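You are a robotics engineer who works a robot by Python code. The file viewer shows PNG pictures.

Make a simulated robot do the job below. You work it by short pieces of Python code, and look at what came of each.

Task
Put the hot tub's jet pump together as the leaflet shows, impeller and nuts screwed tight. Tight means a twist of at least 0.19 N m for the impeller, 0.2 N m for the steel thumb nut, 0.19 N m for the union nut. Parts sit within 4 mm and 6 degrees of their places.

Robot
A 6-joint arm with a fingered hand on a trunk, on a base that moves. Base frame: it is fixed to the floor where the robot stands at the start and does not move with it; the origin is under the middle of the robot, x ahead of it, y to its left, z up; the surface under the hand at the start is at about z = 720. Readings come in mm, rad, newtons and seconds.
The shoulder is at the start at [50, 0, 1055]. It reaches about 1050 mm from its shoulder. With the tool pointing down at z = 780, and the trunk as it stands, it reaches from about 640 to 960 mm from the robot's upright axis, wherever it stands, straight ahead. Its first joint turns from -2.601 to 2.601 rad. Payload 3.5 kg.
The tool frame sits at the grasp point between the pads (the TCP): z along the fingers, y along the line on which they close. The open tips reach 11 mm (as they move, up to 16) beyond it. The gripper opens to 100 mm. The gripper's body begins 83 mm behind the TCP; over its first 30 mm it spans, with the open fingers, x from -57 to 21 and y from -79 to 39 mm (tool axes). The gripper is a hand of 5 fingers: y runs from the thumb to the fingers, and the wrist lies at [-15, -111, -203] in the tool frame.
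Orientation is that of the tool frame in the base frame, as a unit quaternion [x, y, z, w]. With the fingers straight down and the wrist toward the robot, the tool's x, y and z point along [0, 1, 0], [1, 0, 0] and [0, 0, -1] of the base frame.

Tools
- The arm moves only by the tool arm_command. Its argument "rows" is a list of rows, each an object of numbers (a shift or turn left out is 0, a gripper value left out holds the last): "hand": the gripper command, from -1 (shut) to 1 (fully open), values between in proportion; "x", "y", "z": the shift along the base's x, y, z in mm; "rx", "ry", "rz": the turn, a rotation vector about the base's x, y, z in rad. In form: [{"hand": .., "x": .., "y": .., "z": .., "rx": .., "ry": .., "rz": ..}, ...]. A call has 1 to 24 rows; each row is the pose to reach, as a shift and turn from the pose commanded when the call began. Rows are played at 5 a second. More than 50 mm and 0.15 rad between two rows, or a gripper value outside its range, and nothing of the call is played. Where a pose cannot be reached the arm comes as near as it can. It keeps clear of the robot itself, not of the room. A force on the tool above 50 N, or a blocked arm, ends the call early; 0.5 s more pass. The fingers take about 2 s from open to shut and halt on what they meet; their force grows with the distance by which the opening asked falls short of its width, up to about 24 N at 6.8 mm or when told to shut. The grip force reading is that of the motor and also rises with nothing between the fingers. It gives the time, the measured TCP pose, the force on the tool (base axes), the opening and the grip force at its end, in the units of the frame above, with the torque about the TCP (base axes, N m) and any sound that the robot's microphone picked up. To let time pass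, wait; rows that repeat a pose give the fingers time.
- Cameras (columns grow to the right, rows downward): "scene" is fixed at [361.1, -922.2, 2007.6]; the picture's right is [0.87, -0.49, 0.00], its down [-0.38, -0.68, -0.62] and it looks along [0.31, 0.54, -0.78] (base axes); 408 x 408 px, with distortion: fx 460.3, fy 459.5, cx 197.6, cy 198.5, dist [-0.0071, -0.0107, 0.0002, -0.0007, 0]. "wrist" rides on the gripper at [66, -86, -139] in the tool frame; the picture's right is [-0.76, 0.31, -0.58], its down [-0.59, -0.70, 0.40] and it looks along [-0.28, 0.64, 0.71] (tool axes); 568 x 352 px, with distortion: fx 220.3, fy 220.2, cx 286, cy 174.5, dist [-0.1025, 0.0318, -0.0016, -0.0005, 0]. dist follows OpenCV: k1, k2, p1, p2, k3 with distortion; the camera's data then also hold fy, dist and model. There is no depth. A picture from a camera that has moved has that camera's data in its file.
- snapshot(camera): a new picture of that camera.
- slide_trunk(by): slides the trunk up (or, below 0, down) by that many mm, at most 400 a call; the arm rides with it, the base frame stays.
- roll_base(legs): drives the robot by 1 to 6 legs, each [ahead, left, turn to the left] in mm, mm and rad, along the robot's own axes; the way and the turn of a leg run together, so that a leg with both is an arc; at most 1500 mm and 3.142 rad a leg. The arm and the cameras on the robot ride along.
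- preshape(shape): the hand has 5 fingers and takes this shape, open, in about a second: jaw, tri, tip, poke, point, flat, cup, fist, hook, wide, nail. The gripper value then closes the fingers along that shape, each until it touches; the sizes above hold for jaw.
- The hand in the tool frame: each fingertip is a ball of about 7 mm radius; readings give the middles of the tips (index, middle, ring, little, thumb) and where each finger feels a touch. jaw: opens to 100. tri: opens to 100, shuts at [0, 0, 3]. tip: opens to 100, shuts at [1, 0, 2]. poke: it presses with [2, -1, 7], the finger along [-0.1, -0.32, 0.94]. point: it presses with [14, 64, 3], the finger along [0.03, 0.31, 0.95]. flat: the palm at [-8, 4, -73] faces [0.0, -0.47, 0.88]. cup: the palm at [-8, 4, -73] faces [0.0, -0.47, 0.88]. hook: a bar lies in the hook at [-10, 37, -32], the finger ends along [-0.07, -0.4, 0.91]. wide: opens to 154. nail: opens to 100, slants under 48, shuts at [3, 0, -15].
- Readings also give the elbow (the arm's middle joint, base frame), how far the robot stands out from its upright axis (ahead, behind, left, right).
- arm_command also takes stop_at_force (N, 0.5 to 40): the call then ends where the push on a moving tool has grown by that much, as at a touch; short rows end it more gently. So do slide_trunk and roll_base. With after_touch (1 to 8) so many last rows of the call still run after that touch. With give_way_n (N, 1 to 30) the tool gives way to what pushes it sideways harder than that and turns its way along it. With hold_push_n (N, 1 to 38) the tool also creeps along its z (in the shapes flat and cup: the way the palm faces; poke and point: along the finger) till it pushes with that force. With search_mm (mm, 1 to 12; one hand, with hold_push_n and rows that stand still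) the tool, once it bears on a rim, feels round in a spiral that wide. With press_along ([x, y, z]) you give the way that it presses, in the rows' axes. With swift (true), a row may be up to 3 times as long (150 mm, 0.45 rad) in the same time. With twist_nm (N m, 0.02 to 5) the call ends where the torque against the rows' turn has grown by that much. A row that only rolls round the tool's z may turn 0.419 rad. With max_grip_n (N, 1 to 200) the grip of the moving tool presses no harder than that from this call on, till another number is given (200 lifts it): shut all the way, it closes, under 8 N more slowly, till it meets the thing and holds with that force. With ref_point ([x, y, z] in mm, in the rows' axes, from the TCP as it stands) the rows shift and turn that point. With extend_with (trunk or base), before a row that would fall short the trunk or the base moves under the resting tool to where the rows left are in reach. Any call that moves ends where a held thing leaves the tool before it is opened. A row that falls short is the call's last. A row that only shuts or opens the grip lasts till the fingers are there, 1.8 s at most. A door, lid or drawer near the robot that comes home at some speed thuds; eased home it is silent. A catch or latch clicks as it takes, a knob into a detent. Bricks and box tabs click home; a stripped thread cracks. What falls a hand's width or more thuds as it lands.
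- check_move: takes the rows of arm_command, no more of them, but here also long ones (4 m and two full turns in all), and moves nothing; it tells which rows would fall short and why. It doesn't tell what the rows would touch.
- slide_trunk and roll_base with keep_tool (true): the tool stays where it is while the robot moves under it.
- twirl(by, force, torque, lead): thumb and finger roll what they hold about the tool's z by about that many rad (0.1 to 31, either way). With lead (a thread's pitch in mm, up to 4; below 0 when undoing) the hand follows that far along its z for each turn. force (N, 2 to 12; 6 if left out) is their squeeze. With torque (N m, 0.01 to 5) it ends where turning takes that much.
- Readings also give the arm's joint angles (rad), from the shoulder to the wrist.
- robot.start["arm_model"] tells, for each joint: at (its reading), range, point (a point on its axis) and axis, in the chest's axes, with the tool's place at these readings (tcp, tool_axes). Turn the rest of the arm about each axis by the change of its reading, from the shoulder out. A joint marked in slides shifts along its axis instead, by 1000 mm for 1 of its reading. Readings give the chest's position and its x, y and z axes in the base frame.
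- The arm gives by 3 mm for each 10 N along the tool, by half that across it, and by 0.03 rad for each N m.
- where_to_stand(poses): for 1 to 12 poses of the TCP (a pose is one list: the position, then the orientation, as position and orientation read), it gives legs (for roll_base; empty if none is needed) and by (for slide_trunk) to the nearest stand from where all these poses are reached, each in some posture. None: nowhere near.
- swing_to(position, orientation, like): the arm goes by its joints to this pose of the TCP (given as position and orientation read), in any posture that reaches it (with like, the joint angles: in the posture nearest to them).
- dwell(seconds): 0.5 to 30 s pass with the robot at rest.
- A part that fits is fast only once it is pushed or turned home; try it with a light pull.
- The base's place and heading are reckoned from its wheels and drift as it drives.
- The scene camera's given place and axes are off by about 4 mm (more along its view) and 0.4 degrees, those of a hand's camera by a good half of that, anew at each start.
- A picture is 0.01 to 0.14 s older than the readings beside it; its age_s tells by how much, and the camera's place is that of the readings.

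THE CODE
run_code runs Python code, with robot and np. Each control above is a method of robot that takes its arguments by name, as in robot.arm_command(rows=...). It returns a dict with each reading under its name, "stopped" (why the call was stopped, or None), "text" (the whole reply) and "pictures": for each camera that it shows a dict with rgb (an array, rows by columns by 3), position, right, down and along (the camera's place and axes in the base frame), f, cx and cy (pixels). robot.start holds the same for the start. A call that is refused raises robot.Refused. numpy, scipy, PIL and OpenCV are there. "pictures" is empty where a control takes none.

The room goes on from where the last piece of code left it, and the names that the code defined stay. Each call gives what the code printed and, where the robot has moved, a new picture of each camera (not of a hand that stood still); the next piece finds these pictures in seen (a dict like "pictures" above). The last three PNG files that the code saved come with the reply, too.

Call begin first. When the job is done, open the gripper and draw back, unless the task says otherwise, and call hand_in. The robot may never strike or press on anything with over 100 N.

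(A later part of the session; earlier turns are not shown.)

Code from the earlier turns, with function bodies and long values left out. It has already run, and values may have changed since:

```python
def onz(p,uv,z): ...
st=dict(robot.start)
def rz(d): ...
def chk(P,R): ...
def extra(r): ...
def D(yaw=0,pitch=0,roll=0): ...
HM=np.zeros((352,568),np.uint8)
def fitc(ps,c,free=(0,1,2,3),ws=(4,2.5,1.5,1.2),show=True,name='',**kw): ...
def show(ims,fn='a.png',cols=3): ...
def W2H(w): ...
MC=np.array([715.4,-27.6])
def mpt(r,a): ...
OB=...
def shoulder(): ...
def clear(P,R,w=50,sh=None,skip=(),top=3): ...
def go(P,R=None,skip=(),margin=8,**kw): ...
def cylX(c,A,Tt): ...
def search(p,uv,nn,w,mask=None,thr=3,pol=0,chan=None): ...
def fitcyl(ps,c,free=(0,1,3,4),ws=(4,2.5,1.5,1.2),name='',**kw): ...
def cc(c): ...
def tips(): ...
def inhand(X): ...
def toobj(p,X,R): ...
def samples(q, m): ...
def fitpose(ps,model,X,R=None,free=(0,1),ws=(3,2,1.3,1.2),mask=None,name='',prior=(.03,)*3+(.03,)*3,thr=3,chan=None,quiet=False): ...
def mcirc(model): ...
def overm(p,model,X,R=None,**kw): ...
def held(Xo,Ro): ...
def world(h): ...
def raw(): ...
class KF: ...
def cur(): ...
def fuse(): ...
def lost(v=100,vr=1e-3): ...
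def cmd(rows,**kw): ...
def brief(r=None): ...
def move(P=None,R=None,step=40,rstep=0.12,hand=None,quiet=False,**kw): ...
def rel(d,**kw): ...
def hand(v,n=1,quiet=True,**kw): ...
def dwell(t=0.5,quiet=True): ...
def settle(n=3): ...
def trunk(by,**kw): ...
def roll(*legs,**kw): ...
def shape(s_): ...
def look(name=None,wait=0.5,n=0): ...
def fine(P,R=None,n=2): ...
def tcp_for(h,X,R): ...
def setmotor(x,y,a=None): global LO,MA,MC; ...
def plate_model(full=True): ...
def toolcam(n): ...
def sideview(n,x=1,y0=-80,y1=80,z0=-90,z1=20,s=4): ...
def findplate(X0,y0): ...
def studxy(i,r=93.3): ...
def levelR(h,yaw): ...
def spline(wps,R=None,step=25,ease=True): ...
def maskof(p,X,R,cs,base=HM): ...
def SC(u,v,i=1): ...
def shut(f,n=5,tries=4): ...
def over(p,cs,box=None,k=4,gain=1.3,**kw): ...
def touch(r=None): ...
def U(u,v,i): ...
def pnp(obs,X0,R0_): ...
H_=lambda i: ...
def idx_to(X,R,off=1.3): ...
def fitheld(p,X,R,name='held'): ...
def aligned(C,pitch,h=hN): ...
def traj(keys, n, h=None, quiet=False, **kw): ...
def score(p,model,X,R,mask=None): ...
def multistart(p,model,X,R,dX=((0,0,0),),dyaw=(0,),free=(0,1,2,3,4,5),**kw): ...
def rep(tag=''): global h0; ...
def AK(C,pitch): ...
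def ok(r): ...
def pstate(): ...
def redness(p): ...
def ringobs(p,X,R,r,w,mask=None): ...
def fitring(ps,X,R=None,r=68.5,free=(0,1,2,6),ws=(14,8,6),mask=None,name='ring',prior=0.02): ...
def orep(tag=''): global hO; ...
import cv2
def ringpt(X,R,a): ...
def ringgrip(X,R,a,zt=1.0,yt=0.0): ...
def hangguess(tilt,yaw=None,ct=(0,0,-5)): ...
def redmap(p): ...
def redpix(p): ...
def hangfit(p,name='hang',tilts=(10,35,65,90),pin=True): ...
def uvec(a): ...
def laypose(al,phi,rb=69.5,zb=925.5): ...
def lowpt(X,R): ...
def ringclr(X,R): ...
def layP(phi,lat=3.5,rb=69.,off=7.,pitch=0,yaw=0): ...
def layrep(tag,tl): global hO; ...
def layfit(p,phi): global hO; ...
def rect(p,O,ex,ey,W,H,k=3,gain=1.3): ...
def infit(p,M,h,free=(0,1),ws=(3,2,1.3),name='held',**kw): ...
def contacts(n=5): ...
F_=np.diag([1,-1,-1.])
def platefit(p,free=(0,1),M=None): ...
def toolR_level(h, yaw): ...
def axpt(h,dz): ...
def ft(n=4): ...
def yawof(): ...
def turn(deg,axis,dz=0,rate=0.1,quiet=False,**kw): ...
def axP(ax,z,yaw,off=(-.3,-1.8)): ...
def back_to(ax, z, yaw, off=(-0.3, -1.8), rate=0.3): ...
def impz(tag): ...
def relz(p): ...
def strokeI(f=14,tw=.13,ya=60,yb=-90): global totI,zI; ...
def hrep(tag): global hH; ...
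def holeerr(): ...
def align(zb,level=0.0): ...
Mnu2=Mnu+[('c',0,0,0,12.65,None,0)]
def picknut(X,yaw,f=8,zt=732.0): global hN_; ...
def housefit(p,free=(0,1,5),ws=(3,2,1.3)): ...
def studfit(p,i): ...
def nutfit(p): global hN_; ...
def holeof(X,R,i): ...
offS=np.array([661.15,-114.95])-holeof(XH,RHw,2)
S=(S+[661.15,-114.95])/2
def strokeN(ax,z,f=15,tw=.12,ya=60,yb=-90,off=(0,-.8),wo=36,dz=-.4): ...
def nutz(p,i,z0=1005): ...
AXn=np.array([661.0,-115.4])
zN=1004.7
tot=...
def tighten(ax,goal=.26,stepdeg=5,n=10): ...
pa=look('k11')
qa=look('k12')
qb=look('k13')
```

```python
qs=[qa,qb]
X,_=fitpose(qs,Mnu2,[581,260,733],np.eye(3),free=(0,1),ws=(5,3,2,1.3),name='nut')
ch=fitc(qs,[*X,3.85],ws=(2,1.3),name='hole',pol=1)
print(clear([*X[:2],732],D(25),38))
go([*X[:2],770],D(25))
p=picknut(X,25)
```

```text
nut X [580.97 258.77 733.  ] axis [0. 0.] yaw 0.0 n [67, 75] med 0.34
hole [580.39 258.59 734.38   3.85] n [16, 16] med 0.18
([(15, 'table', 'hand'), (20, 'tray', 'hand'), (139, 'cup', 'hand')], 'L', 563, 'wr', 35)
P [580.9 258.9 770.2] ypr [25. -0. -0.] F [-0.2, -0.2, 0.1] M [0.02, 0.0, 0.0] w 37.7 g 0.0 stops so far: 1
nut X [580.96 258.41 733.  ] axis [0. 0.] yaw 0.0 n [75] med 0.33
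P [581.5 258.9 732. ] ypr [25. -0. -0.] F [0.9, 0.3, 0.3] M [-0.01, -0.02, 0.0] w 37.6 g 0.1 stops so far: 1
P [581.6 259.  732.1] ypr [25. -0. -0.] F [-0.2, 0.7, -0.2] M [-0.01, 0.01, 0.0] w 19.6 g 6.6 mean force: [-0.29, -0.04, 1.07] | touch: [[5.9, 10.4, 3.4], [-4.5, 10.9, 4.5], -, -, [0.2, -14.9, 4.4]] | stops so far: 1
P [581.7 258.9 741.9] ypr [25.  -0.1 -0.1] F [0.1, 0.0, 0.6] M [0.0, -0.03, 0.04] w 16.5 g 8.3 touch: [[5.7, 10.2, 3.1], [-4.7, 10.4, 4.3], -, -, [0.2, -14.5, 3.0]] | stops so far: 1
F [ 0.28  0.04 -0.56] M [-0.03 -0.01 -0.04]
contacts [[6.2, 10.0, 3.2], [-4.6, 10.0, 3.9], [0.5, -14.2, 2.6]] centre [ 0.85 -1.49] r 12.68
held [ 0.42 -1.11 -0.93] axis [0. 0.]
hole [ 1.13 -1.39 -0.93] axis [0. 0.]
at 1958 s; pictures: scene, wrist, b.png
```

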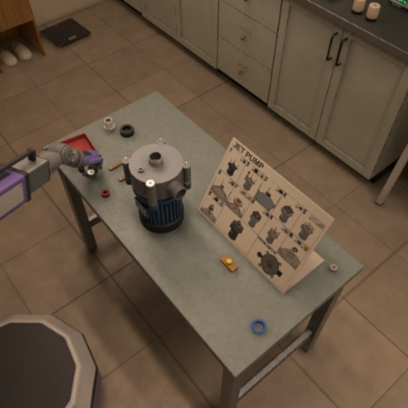

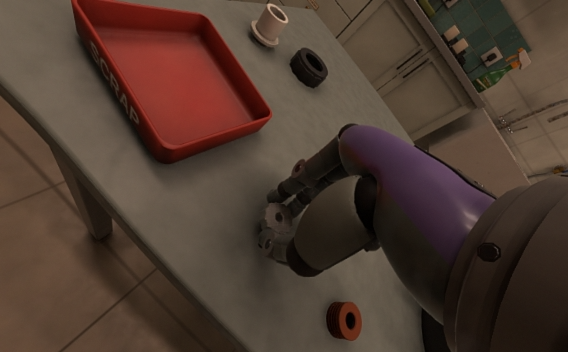

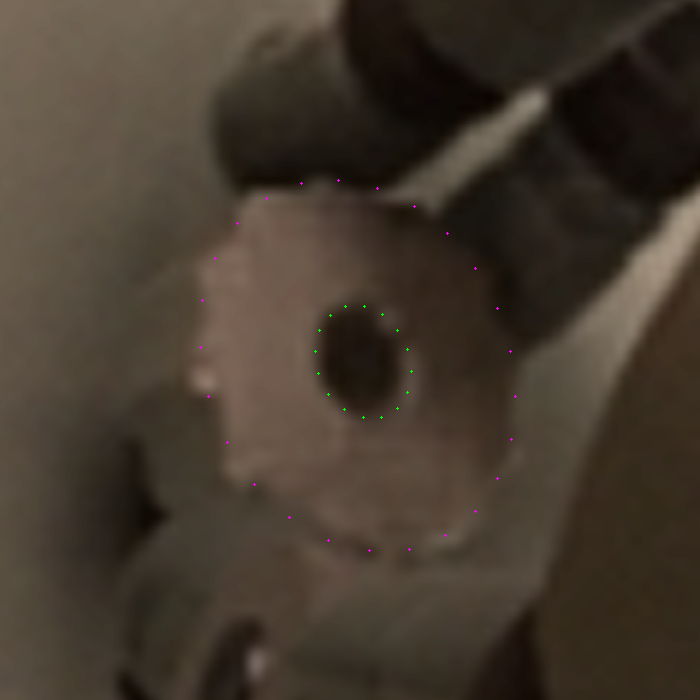

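```python
hN_=(np.array([.7,-1.45,-1.6]),F_);Rt=D(-6)
r=spline([[590,255,790],[660,215,860],[740,190,1050]],Rt,step=24);assert not r['stopped']
def overstud(i,Rt,ws=(3,2,1.3)):
    global S,offS_i
    r=spline([tcp_for(hN_,[*mpt(93.3,45+90*i),1052],Rt)],Rt,step=16);settle(1)
    p=look('ka');XH,RHw=housefit(p,ws=ws);S0=holeof(XH,RHw,i)
    c=fitc(p,[*(S0+offS),1004.8,1.9],free=(0,1),ws=(2,1.5,1.2),name='tip',mask=HM);S=c[:2];offS_i=S-S0;print('hole',S0,'off',offS_i)
    nutfit(p);cxy=contacts(3)
    show([over(p,[[*world(hN_)[0],12.6],[*S,1004.8,1.9],[*S0,992.3,13.1]],size=700,pad=8,gain=1.4)],'b.png');return cxy
cxy=overstud(0,Rt)
```

```text
P [ 740.1  190.1 1049.8] ypr [-6.  -0.   0.1] F [-0.7, 0.6, -0.8] M [-0.01, -0.02, 0.01] w 19.9 g 7.8 touch: [[4.6, 11.5, 2.9], [-4.8, 10.0, 2.5], -, -, [-0.2, -14.3, 2.9]] | stops so far: 1
P [ 774.9   32.8 1050.5] ypr [-6.   0.1  0.1] F [0.3, -0.3, -0.4] M [0.0, 0.0, 0.01] w 18.9 g 7.9 touch: [[6.1, 10.8, 4.4], [-5.2, 9.4, 5.1], -, -, [0.1, -13.6, 2.7]] | stops so far: 1
housing X [717.36 -39.54 992.3 ] axis [0. 0.] yaw 7.89 n [159] med 0.34
tip [ 772.78   34.04 1004.8     1.9 ] n [16] med 0.04
hole [773.65  34.86] off [-0.86 -0.83]
held [ 0.64 -1.36 -1.6 ] axis [0. 0.]
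contacts [[4.9, 11.0, 4.1], [-5.2, 9.7, 3.9], [0.2, -13.8, 2.3]] centre [ 1.29 -1.19] r 12.69
at 1969 s; pictures: scene, wrist, b.png
```

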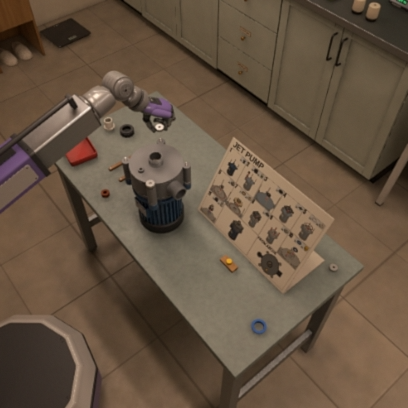

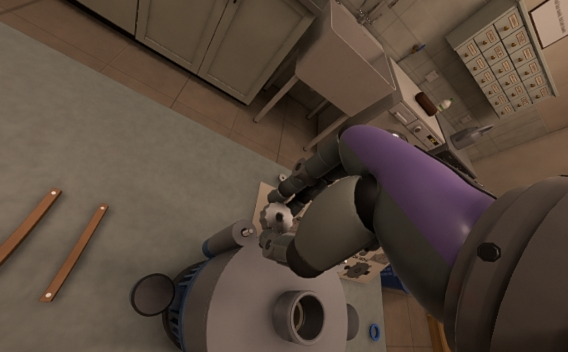

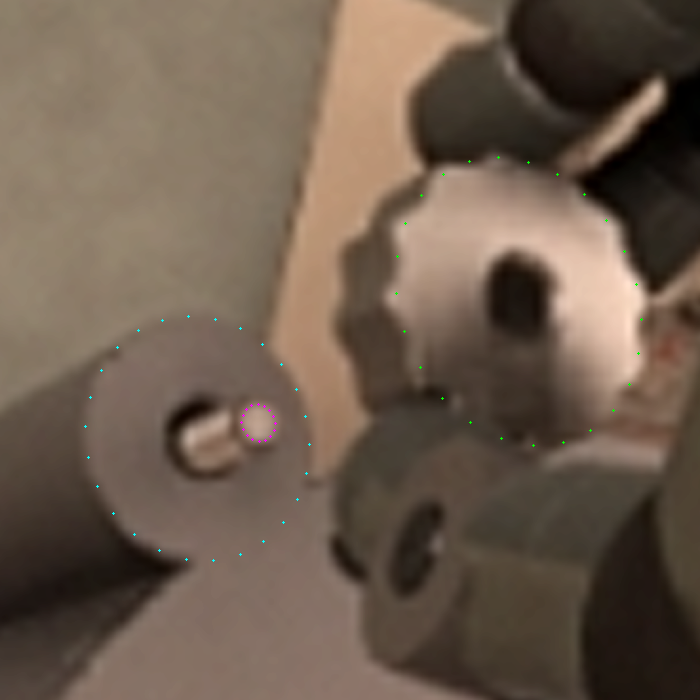

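```python
def putnut(i,Rt):
    r=move(tcp_for(hN_,[*S,1023],Rt),Rt,step=6)
    r=rel([0,0,-17.5],step=1.2,stop_at_force=2.5);a=ft(1)
    p=look('kb');nutfit(p);print('nut',world(hN_)[0])
    show([over(p,[[*world(hN_)[0],12.6],[*S,992.3,13.1]],size=600,pad=8,gain=1.4)],'b.png')
    for yw in (60,-90): P,R=axP(S,1005,yw,(0,-.8));print(yw,clear(P,R,38,skip=(f'stud{i}',f'lug{i}','motor')),chk(P,R)['text'][:150].split('\n')[0])
    return cur()[0][2]
z=putnut(0,Rt)
if z<1008:
    AXn=S.copy();r=hand(-1,2,max_grip_n=10);r=turn(-84,AXn,hold_push_n=2,twist_nm=0.12);a=ft(1);tot=84
```

```text
P [ 774.2   33.3 1021.2] ypr [-6.  0.  0.] F [0.1, -0.3, -0.8] M [0.02, -0.01, 0.02] w 18.8 g 7.9 touch: [[5.6, 10.8, 4.4], [-5.0, 9.2, 4.0], -, -, [0.4, -14.0, 3.5]] | stops so far: 1
P [ 774.4   33.6 1013.4] ypr [-6.   0.1  0.1] F [0.8, -0.7, -1.2] M [-0.01, 0.04, 0.0] w 18.8 g 7.8 touch: [[4.5, 11.0, 4.1], [-5.0, 11.4, 4.7], -, -, [0.4, -14.0, 3.1]] | stops so far: 1 | stopped in row 9: force
F [ 0.21 -0.12 -0.55] M [-0.01  0.01  0.01]
held [ 0.84 -1.67 -1.6 ] axis [0. 0.]
nut [ 772.91   34.89 1015.  ]
60 ([(19, 'shaft', 'hand'), (88, 'lug1', 'hand'), (88, 'lug3', 'hand')], 'L', 685, 'wr', 77) every row is in reach
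-90 ([(34, 'shaft', 'hand'), (84, 'lug3', 'hand'), (86, 'lug1', 'hand')], 'L', 755, 'wr', 107) every row is in reach
at 1973 s; pictures: scene, wrist, b.png
```

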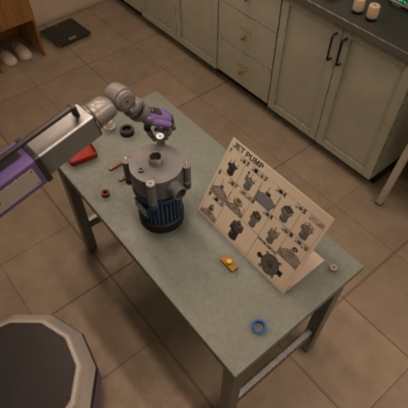

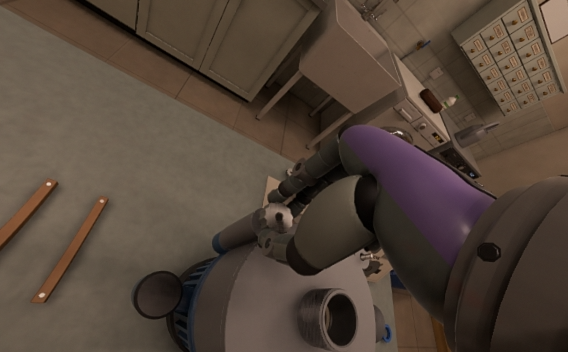

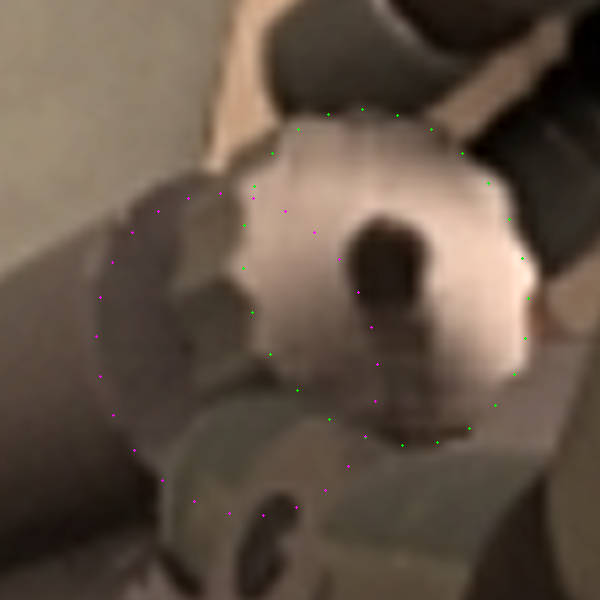

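```python
r=rel([0,-.6,0],quiet=True)
r=rel([0,0,-10],step=1.0,stop_at_force=3);a=ft(1)
p=look('kb');nutfit(p);print('nut',world(hN_)[0]);z=cur()[0][2]
if z<1008:
    AXn=S.copy();r=hand(-1,2,max_grip_n=10);r=turn(-84,AXn,hold_push_n=2,twist_nm=0.12);a=ft(1);tot=84
```

```text
P [ 774.4   33.2 1007.5] ypr [-6.   0.1  0.1] F [-0.2, 1.2, -1.0] M [-0.03, -0.02, 0.03] w 18.6 g 8.2 touch: [[6.0, 11.5, 4.0], [-6.4, 11.3, 2.9], -, -, [-1.0, -13.9, 2.6]] | stops so far: 1 | stopped in row 9: force
F [-0.23  1.31 -1.41] M [ 0.    0.01 -0.01]
held [ 0.35 -0.91 -1.6 ] axis [0. 0.]
nut [ 773.51   33.64 1009.1 ]
P [ 771.8   31.2 1006.7] ypr [-90.1  -0.2   0.3] F [1.8, 0.9, 1.2] M [0.03, 0.01, 0.02] w 15.8 g 9.8 touch: [[6.0, 10.3, 3.0], [-6.8, 8.5, 4.5], -, -, [-0.9, -13.9, 2.9]] | stops so far: 1
F [1.18 0.63 1.34] M [ 0.03 -0.03 -0.01]
at 1982 s; pictures: scene, wrist
```

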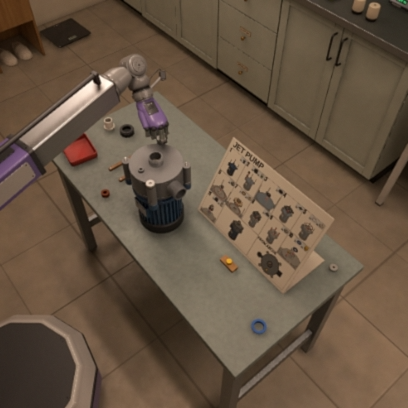

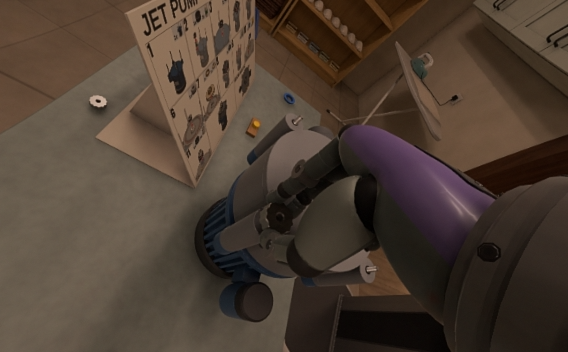

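```python
AXn=np.array([772.9,33.6]);zN=1006.0
for k in range(9):
    r,d=strokeN(AXn,zN,dz=-.3);tot+=d;zN=max(1004.7,zN-d/360*.9);print('total',round(tot))
    if r['stopped']: break
a=ft(2)
```

```text
P [ 774.1   32.9 1004.7] ypr [-90.1   0.   -0.1] F [3.5, -2.2, -0.5] M [-0.03, -0.02, 0.04] w 17.9 g 15.0 touch: [[7.4, 9.1, 3.6], [-8.0, 10.7, 4.9], -, -, [-1.4, -12.9, 1.7]] | stops so far: 1
total 234
P [ 771.7   32.5 1005.5] ypr [-90.    0.1  -0.1] F [-0.8, -3.0, 0.8] M [-0.08, 0.01, 0.02] w 16.2 g 14.8 touch: [[8.4, 9.8, 4.3], [-6.4, 7.5, 4.5], -, -, [2.4, -13.6, 1.9]] | stops so far: 1
total 384
P [ 774.2   32.6 1004.6] ypr [-90.    0.   -0.1] F [-3.0, -0.1, -0.8] M [-0.05, 0.0, -0.02] w 17.5 g 15.0 touch: [[5.1, 10.8, 2.7], [-5.9, 12.2, 4.2], -, -, [-1.4, -12.6, 1.8]] | stops so far: 1
total 534
P [ 774.2   31.5 1004.8] ypr [-90.1   0.    0.2] F [0.2, 3.2, 0.5] M [0.06, 0.0, 0.04] w 14.2 g 14.4 touch: [[5.9, 8.1, 3.5], [-8.1, 9.6, 3.9], -, -, [-2.5, -13.9, 2.1]] | stops so far: 1
total 684
P [ 773.4   31.9 1005.1] ypr [-90.1  -0.1   0.1] F [4.2, 2.6, -0.3] M [-0.02, -0.02, 0.01] w 18.2 g 15.2 touch: [[6.2, 7.9, 3.0], [-7.8, 9.0, 3.9], -, -, [-2.8, -14.5, 3.5]] | stops so far: 1
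total 835
P [ 772.9   33.  1003.8] ypr [-90.1   0.1   0. ] F [5.1, 2.3, 0.5] M [0.04, -0.02, 0.03] w 9.2 g 14.7 touch: [[8.5, 8.7, 2.7], [-9.1, 7.9, 3.3], -, -, [1.0, -13.7, 3.0]] | stops so far: 1
total 985
P [ 773.2   33.2 1004. ] ypr [-90.1   0.1   0. ] F [3.0, 2.8, 0.0] M [-0.01, -0.01, 0.02] w 15.2 g 15.3 touch: [[4.7, 10.9, 3.8], [-5.7, 12.2, 3.4], -, -, [0.3, -13.3, 3.2]] | stops so far: 1
total 1135
P [ 774.3   33.9 1005.1] ypr [-0.5 -0.2  0.1] F [-0.5, 1.9, 0.9] M [0.01, -0.01, 0.08] w 19.7 g 15.1 touch: [[6.2, 9.5, 3.4], [-7.8, 11.9, 3.5], -, -, [-2.2, -12.7, 2.1]] | stops so far: 1 | stopped in row 10: the torque grew by the amount asked; the commanded pose is now the measured one
total 1196
F [-0.44  2.76 -0.04] M [ 0.02 -0.04  0.13]
at 2088 s; pictures: scene, wrist
```

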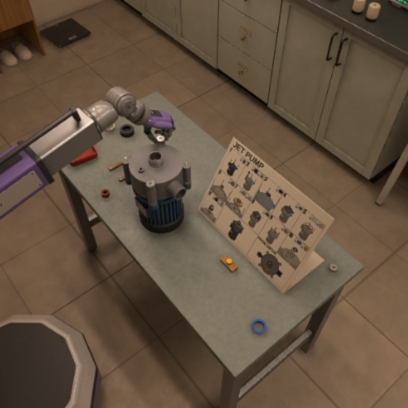

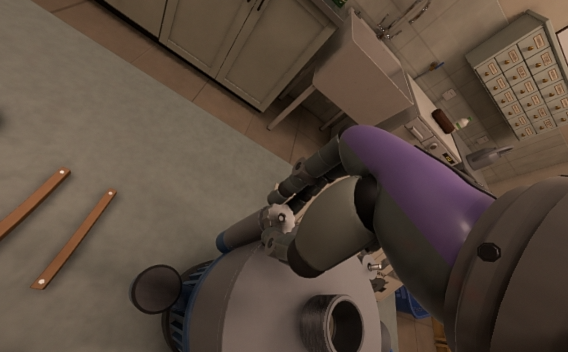

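```python
a=tighten(AXn,stepdeg=6,n=12)
```

```text
F [0.91 0.86 0.37] M [ 0.01 -0.01  0.12]
F [0.92 1.72 0.62] M [ 0.01 -0.03  0.17]
   yaw -6.4 w 15.7 g 23.8 mean force: [1.21, 1.72, 0.55] | touch: [[7.3, 9.7, 2.4], [-6.9, 11.8, 2.7], -, -, [2.1, -13.0, 2.4]] | stops so far: 1
F [ 2.37 -1.15  0.83] M [-0.01 -0.03  0.15]
   yaw -12.4 w 15.6 g 23.7 mean force: [2.34, -1.38, 0.6] | touch: [[7.2, 8.2, 2.3], [-6.7, 11.9, 3.3], -, -, [0.3, -11.9, 2.0]] | stops so far: 1
F [3.34 0.48 0.88] M [ 0.01 -0.03  0.12]
   yaw -18.3 w 12.9 g 23.2 mean force: [3.53, 0.2, 0.74] | touch: [[6.7, 8.5, 3.1], [-4.3, 11.8, 2.8], -, -, [1.0, -13.3, 2.4]] | stops so far: 1
F [-1.62 -2.09  0.1 ] M [0.01 0.01 0.04]
   yaw -24.4 w 10.5 g 23.7 mean force: [-1.39, -2.05, -0.12] | touch: [[8.7, 8.9, 3.1], [-7.1, 10.8, 2.1], -, -, [0.1, -11.9, 2.1]] | stops so far: 1
F [-0.04 -0.78  0.57] M [-0.01 -0.04  0.1 ]
   yaw -30.4 w 14.1 g 23.4 mean force: [0.27, 0.42, 0.89] | touch: [[7.0, 11.2, 4.4], [-9.7, 12.4, 3.3], -, -, [-1.6, -12.6, 2.2]] | stops so far: 1
F [0.68 3.51 0.46] M [-0.03 -0.04  0.23]
   yaw -36.4 w 14.2 g 24.0 mean force: [0.81, 3.5, 0.28] | touch: [[6.4, 11.7, 2.6], [-8.6, 11.2, 3.4], -, -, [-1.1, -11.7, 1.3]] | stops so far: 1
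F [1.98 1.31 0.39] M [-0.04 -0.01  0.08]
   yaw -42.4 w 13.9 g 23.8 mean force: [1.77, 0.58, 0.21] | touch: [[5.3, 10.9, 2.8], [-6.2, 11.7, 2.9], -, -, [-1.2, -12.0, 1.3]] | stops so far: 1
F [1.56 2.84 0.68] M [-0.03 -0.04  0.2 ]
   yaw -48.3 w 14.2 g 24.1 mean force: [1.55, 2.72, 0.31] | touch: [[5.1, 11.3, 3.1], [-6.7, 13.6, 2.3], -, -, [-1.8, -11.7, 1.9]] | stops so far: 1
F [1.04 2.5  0.55] M [-0.04 -0.03  0.23]
   yaw -54.3 w 15.0 g 24.6 mean force: [1.15, 2.42, 0.64] | touch: [[5.0, 11.3, 3.3], [-6.7, 13.4, 3.0], -, -, [-0.1, -11.6, 2.1]] | stops so far: 1
F [0.45 2.62 0.72] M [-0.01  0.    0.29]
   yaw -60.2 w 15.3 g 24.1 mean force: [0.65, 2.85, 0.75] | touch: [[5.5, 10.9, 2.9], [-7.3, 11.4, 3.3], -, -, [-1.5, -13.8, 2.7]] | stops so far: 1
F [0.72 2.82 0.69] M [-0.03  0.01  0.26]
at 2113 s; pictures: scene, wrist
```

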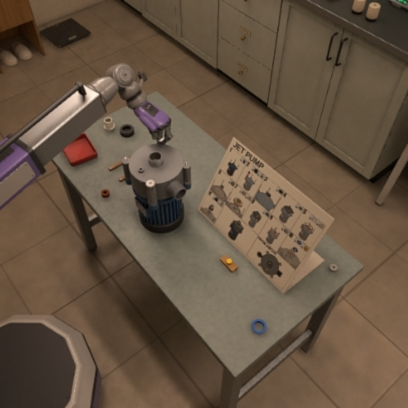

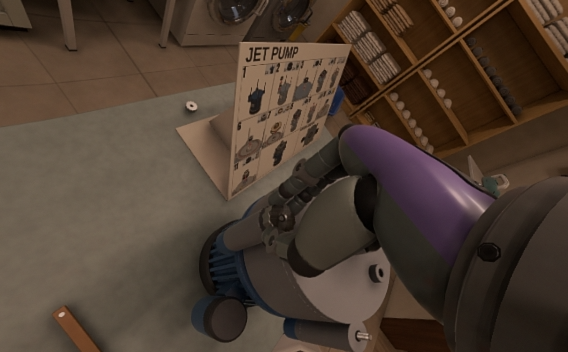

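```python
hand(W2H(38),4,quiet=False);r=rel([0,0,50],step=12,quiet=True)
OB['stud0']=(*mpt(93.3,45),890,1007,14)
go([800,60,1100],D(-60));pa=look('q1')
go([860,90,1050],D(-65));pb=look('q2')
print(robot.start['arm_model'])
P,R=cur();W=P+R@[-15,-111,-203];E=np.array(st['elbow']);print(shoulder(),E,W,np.linalg.norm(E-shoulder()),np.linalg.norm(W-E),st['joint angles'])
s=robot.snapshot(camera='scene')['pictures']['scene']
show([cv2.resize(pb['rgb'],None,fx=2.5,fy=2.5,interpolation=cv2.INTER_CUBIC)],'a.png')
show([cv2.resize(s['rgb'],None,fx=3,fy=3,interpolation=cv2.INTER_CUBIC)],'b.png')
```

```text
P [ 775.1   34.6 1005.4] ypr [-60.2  -0.3   0. ] F [0.8, -0.6, -0.3] M [0.0, -0.01, -0.01] w 39.5 g 0.0 mean force: [-0.01, 0.4, 0.12] | stops so far: 1
P [ 799.8   60.  1100. ] ypr [-60.1   0.    0. ] F [0.4, -0.3, 0.3] M [0.0, 0.03, 0.01] w 39.5 g 0.1 stops so far: 1
P [ 860.3   89.7 1049.5] ypr [-65.1   0.   -0. ] F [0.1, -0.3, -1.0] M [0.0, -0.02, 0.02] w 39.5 g 0.0 stops so far: 1
{'at': [0.00087, 1.97781, 0.0, 0.15307, 0.00052, -1.33204, -0.00087], 'range': [[-2.56563, 2.56563], [0.66323, 2.40855], [0.0, 0.0], [0.0, 0.33161], [-2.86234, 2.86234], [-2.00713, 2.00713], [-3.00197, 3.00197]], 'point': [[49.2, -0.6, -129.6], [49.1, -0.7, 0.4], [379.6, -1.1, 143.2], [538.5, -1.3, 211.8], [538.5, -1.3, 211.8], [630.3, -1.4, 251.5], [669.5, -1.4, 199.6]], 'axis': [[0.0008, 0.0007, -1.0], [-0.001, -1.0, -0.0007], [0.0, 0.0, 0.0], [0.918, -0.0011, 0.3967], [0.918, -0.0011, 0.3967], [-0.0007, -1.0, -0.0012], [0.6025, 0.0005, -0.7981]], 'slides': [False, False, False, True, False, False, False], 'tcp': [741.7, 13.7, 48.7], 'tool_axes': [[0.0, 1.0, 0.0006], [1.0, 0.0, 0.0009], [0.0009, 0.0006, -1.0]]}
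[  54.09 -109.35 1122.14] [ 706.6  146.3 1240.4] [ 800.21  183.86 1252.23] 710.7111857537069 101.56107193947224 [-0.396, 1.733, 0.0, 0.332, -0.646, -1.665, 1.428]
at 2120 s; pictures: scene, wrist, a.png, b.png
```

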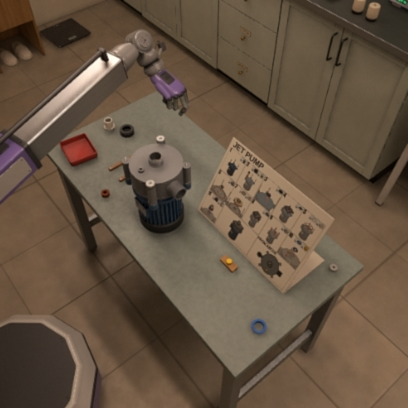

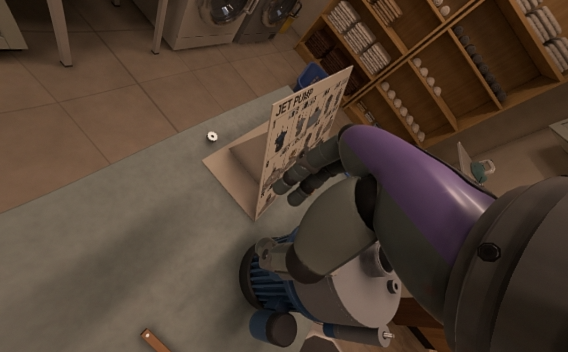

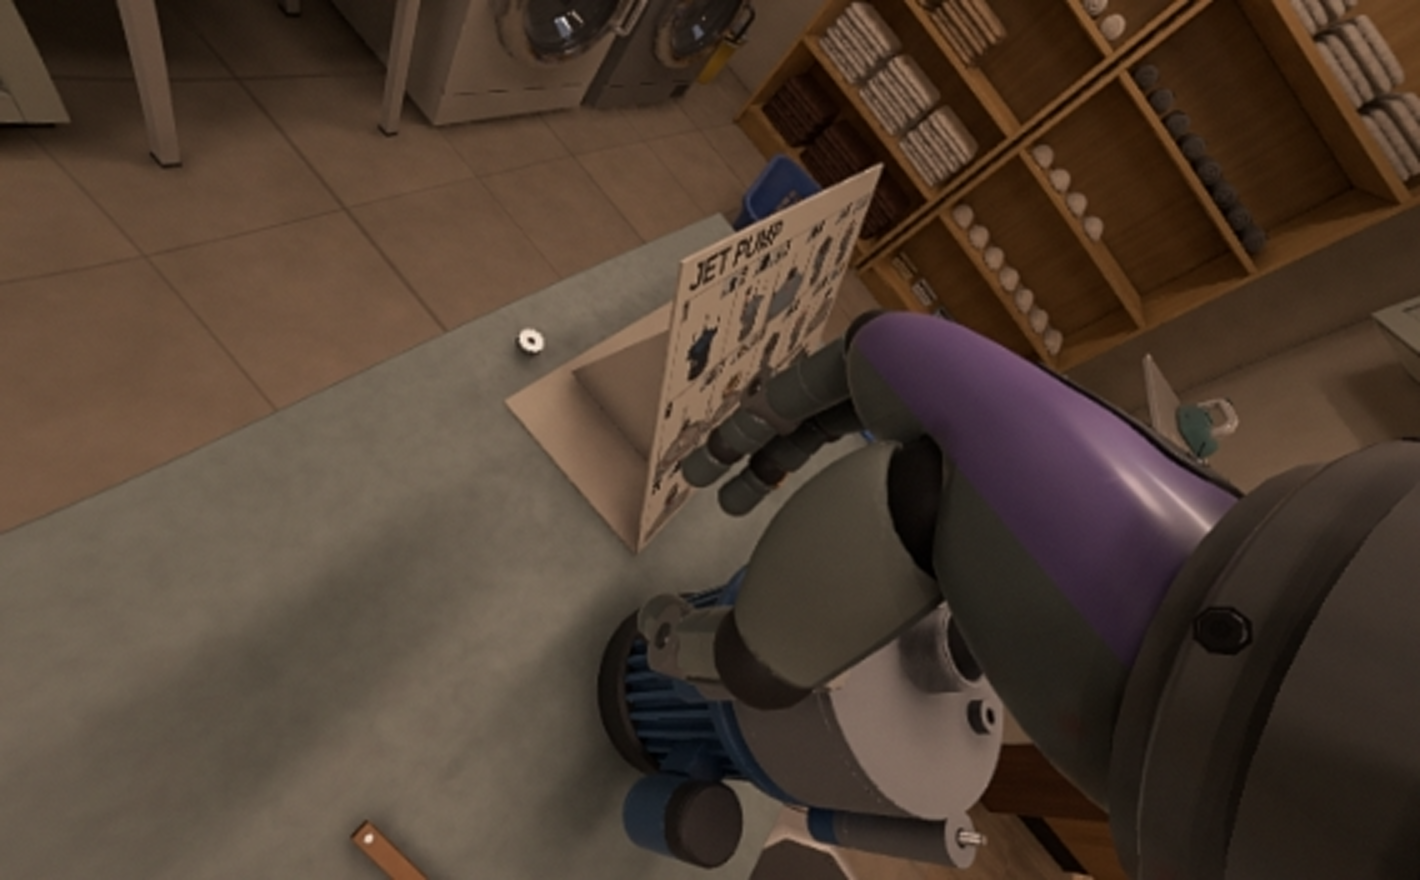

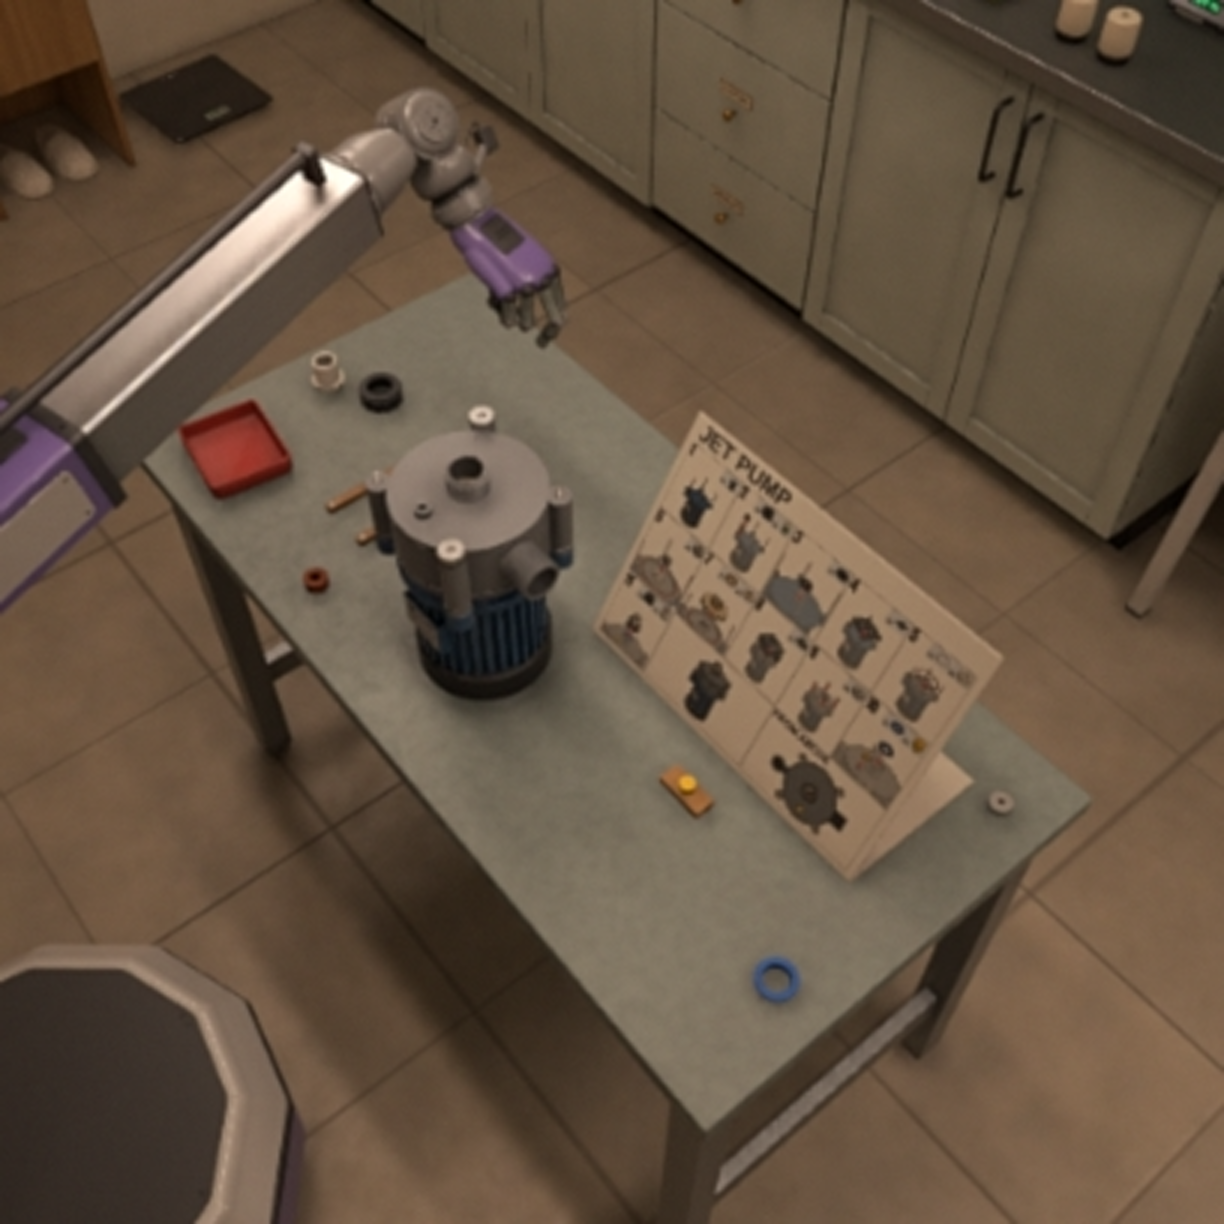

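```python
for nm,uv,z in (('cab end',(1115,545),0),('cab mid',(805,315),0),('cab far',(430,45),0),('cab end top',(1108,535),100),('sink leg',(1137,612),0),('scale',(182,140),0),('scale2',(270,98),0),('rack',(135,165),0),('rack2',(8,218),0),
   ('FL leg',(275,752),0),('BR leg',(918,1055),0),('T FR',(708,1130),720),('T BR',(1088,800),720),('T FL',(140,462),720),('T BL',(470,272),720),('stretcher',(830,1090),200),('flap',(970,780),722),('nutB',(1001,802),733),('lf BR',(850,878),722),('lf BL',(596,631),722)):
    print(nm,onz(s,(uv[0]/3-.33,uv[1]/3-.33),z).round(0))
for nm,uv,z in (('cab end',(68,122),100),('sink leg',(165,165),0),('sink leg2',(388,133),0),('washer',(437,125),0),('flap',(506,402),722),('nutA',(530,341),733),('back edge',(0,533),720),('back edge',(722,214),720),('lf BL',(638,551),722),('lf TL',(682,262),985)):
    print(nm,onz(pb,(uv[0]/2.5-.3,uv[1]/2.5-.3),z).round(0))
```

```text
cab end [2080.   91.    0.]
cab mid [1948.  940.    0.]
cab far [1704. 2375.    0.]
cab end top [2000.   66.  100.]
sink leg [2002.  -52.   -0.]
scale [ 964. 2273.    0.]
scale2 [1227. 2344.    0.]
rack [ 827. 2226.    0.]
rack2 [ 496. 2165.    0.]
FL leg [505. 443.  -0.]
BR leg [1138. -515.    0.]
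T FR [ 650. -622.  720.]
T BR [1188. -530.  720.]
T FL [462. 454. 720.]
T BL [1005.  593.  720.]
stretcher [ 932. -536.  200.]
flap [1093. -449.  722.]
nutB [1098. -490.  733.]
lf BR [ 911. -480.  722.]
lf BL [841. -76. 722.]
cab end [1988.   28.  100.]
sink leg [1991.  -82.    0.]
sink leg2 [2067. -583.    0.]
washer [2093. -739.    0.]
flap [1026.  -59.  722.]
nutA [1071. -112.  733.]
back edge [1067.  257.  720.]
back edge [1182. -557.  720.]
lf BL [838. -90. 722.]
lf TL [986. -65. 985.]
at 2120 s; pictures: none, as the robot has not moved
```

```python
go([680,60,1160],D(0));go([600,300,1160],D(55));pa=look('f1')
ss=np.linspace(0,1,2)
WP=[(60,400,-.35),(190,740,-.8),(520,960,-1.3),(1150,1030,-1.75),(1310,750,-1.9)]
s=robot.snapshot(camera='scene')['pictures']['scene']
show([over(pa,[[x,y,0,350] for x,y,_ in WP],box=(0,0,568,352),k=2.4,gain=1.6)],'a.png')
show([over(s,[[x,y,0,350] for x,y,_ in WP],box=(0,0,408,408),k=2.2,gain=1.3)],'b.png')
```

```text
P [ 679.3   60.4 1160.2] ypr [ 0.  -0.  -0.1] F [1.1, 0.6, 0.0] M [0.01, -0.02, 0.01] w 39.5 g 0.0 stops so far: 1
P [ 599.6  299.5 1160.3] ypr [54.9  0.1  0.1] F [0.6, -0.1, 0.5] M [0.01, -0.01, 0.01] w 39.5 g 0.1 stops so far: 1
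at 2125 s; pictures: scene, wrist, a.png, b.png
```

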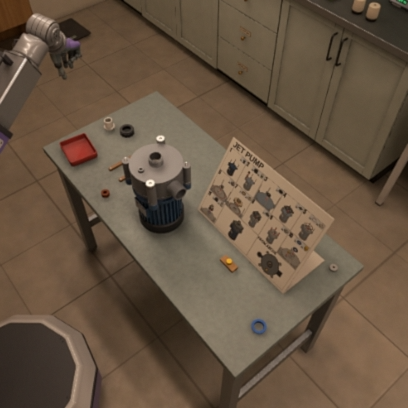

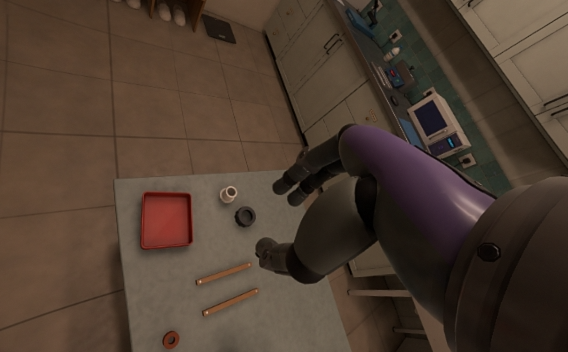

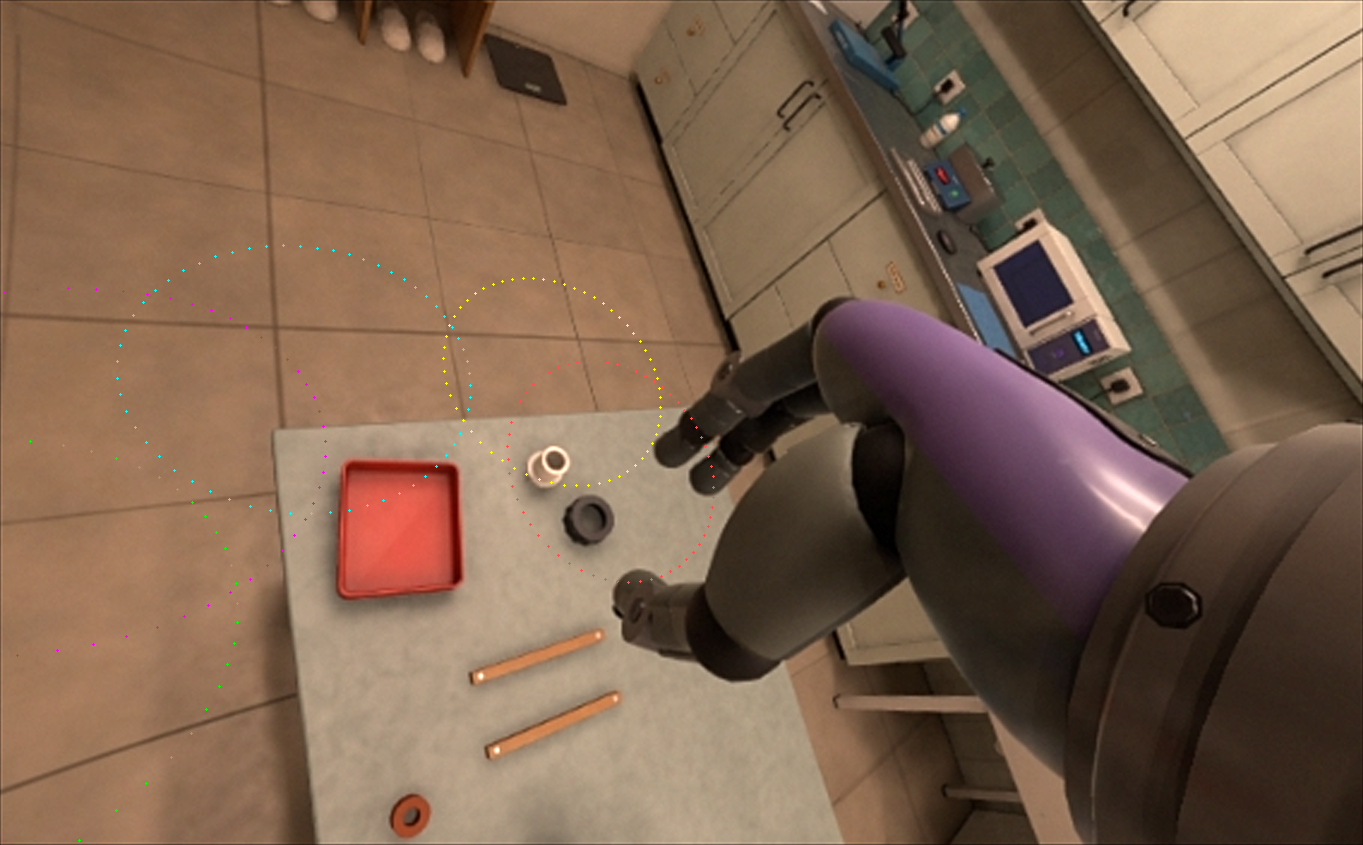

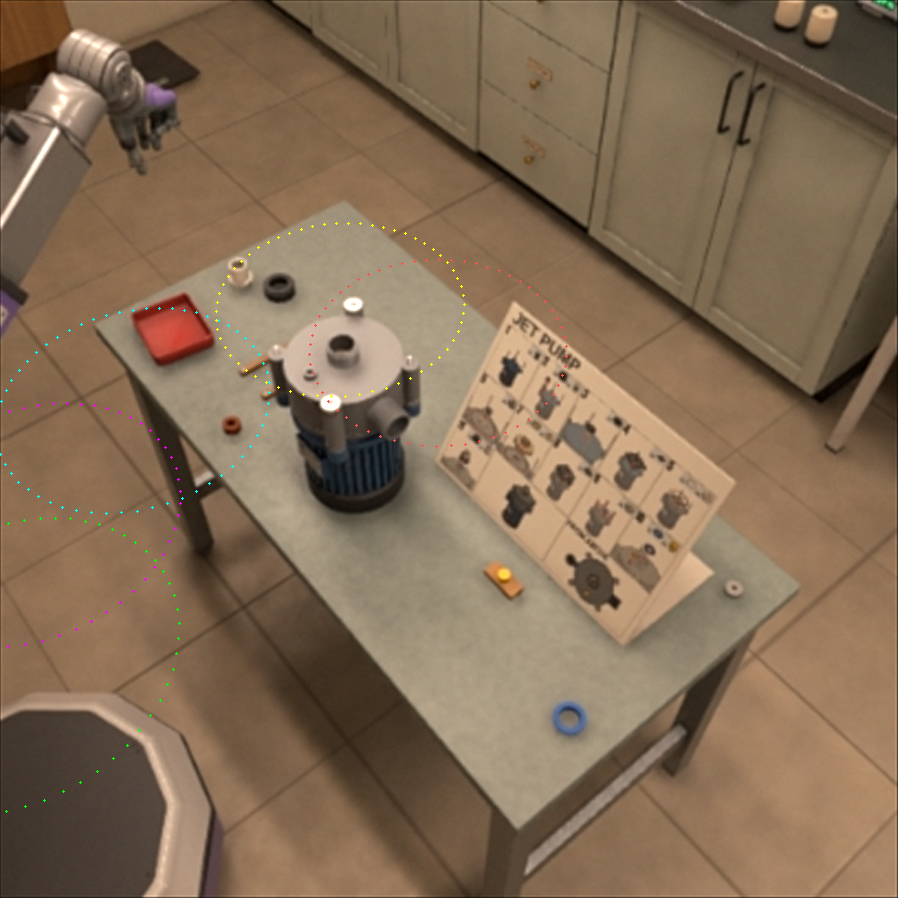

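```python
print(onz(s,(345/2.2-.3,202/2.2-.3),720),onz(s,(96/2.2-.3,324/2.2-.3),720))
def driveto(x,y,h,**kw):
    bx,by,bh=st['robot x, y, heading'];d=rz(-np.degrees(bh))[:2,:2]@np.array([x-bx,y-by]);t=(h-bh+np.pi)%(2*np.pi)-np.pi
    if abs(t)>1e-4:
        V=np.array([[np.sin(t),-(1-np.cos(t))],[1-np.cos(t),np.sin(t)]])/t;d=np.linalg.solve(V,d)
    r=roll((d[0],d[1],t),**kw)
    if r['stopped']: raise Exception(r['stopped'])
    return r
go([670,-125,1165],D(-1.5))
for w in WP[:3]: driveto(*w)
```

```text
[1002.5   585.21  720.  ] [463.38 495.41 720.  ]
P [ 669.9 -124.7 1165.5] ypr [-1.5  0.  -0. ] F [0.0, -0.4, 1.0] M [0.0, -0.01, 0.0] w 39.5 g 0.1 stops so far: 1
P [ 691.   183.5 1165.8] ypr [-20.2   0.2  -0.3] F [-0.3, -0.2, -0.5] M [-0.02, 0.0, 0.01] w 39.5 g 0.0 stops so far: 1
base [60.6, 407.9, -0.344]
P [ 659.6  265.6 1165.5] ypr [-45.7   0.1  -0.2] F [-0.4, -1.1, 0.4] M [-0.03, 0.01, -0.04] w 39.5 g 0.1 stops so far: 1
base [189.7, 738.7, -0.792]
P [ 702.1  321.6 1166.5] ypr [-74.5   0.   -0.1] F [-0.4, 0.1, -0.7] M [-0.02, 0.03, -0.03] w 39.5 g 0.0 stops so far: 1
base [514.7, 962.8, -1.295]
at 2136 s; pictures: scene, wrist
```

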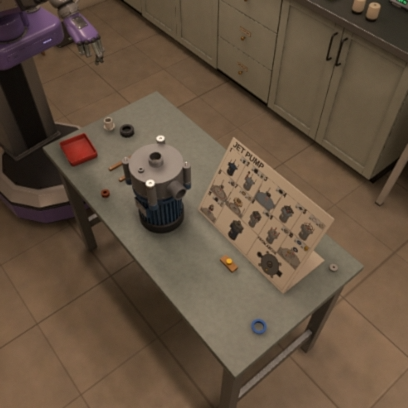

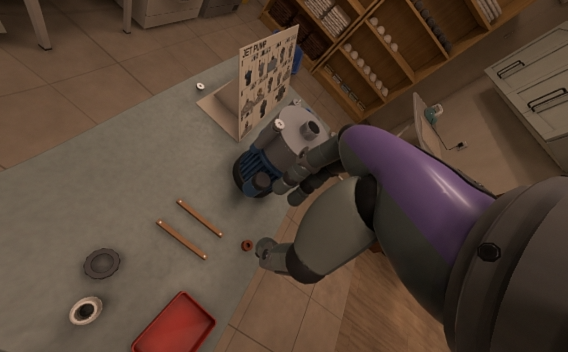

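```python
driveto(1150,1030,-1.75);driveto(1325,750,-1.9);dwell(1)
p=look('f2');print(cur()[0])
show([over(p,[[*MC,992.3,83],[1071,-112,733,13],[986,-65,985,3],[838,-90,722,3],[1026,-59,722,3]],box=(0,0,568,352),k=2.4,gain=1.5)],'a.png')
for yw in (-120,-110,-100,-90): print(yw,clear([1071,-112,732],D(yw),38))
```

```text
P [1022.8  374.3 1167.3] ypr [-101.4    0.1   -0.2] F [0.0, 0.0, -0.8] M [-0.01, 0.02, -0.03] w 39.5 g 0.2 stops so far: 1
base [1146.8, 1032.1, -1.766]
P [1116.4  112.7 1167. ] ypr [-109.     0.1   -0.1] F [0.0, -0.2, 0.1] M [-0.01, -0.03, 0.0] w 39.5 g 0.3 stops so far: 1
base [1329.1, 746.3, -1.898]
[1116.33  113.   1167.07]
-120 ([(15, 'table', 'hand'), (85, 'leaflet', 'hand'), (214, 'lug3', 'hand')], 'L', 757, 'wr', 40)
-110 ([(15, 'table', 'hand'), (73, 'leaflet', 'hand'), (214, 'lug3', 'hand')], 'L', 757, 'wr', 39)
-100 ([(15, 'table', 'hand'), (59, 'leaflet', 'hand'), (215, 'motor', 'hand')], 'L', 760, 'wr', 39)
-90 ([(15, 'table', 'hand'), (44, 'leaflet', 'hand'), (195, 'motor', 'hand')], 'L', 767, 'wr', 42)
at 2143 s; pictures: scene, wrist, a.png
```

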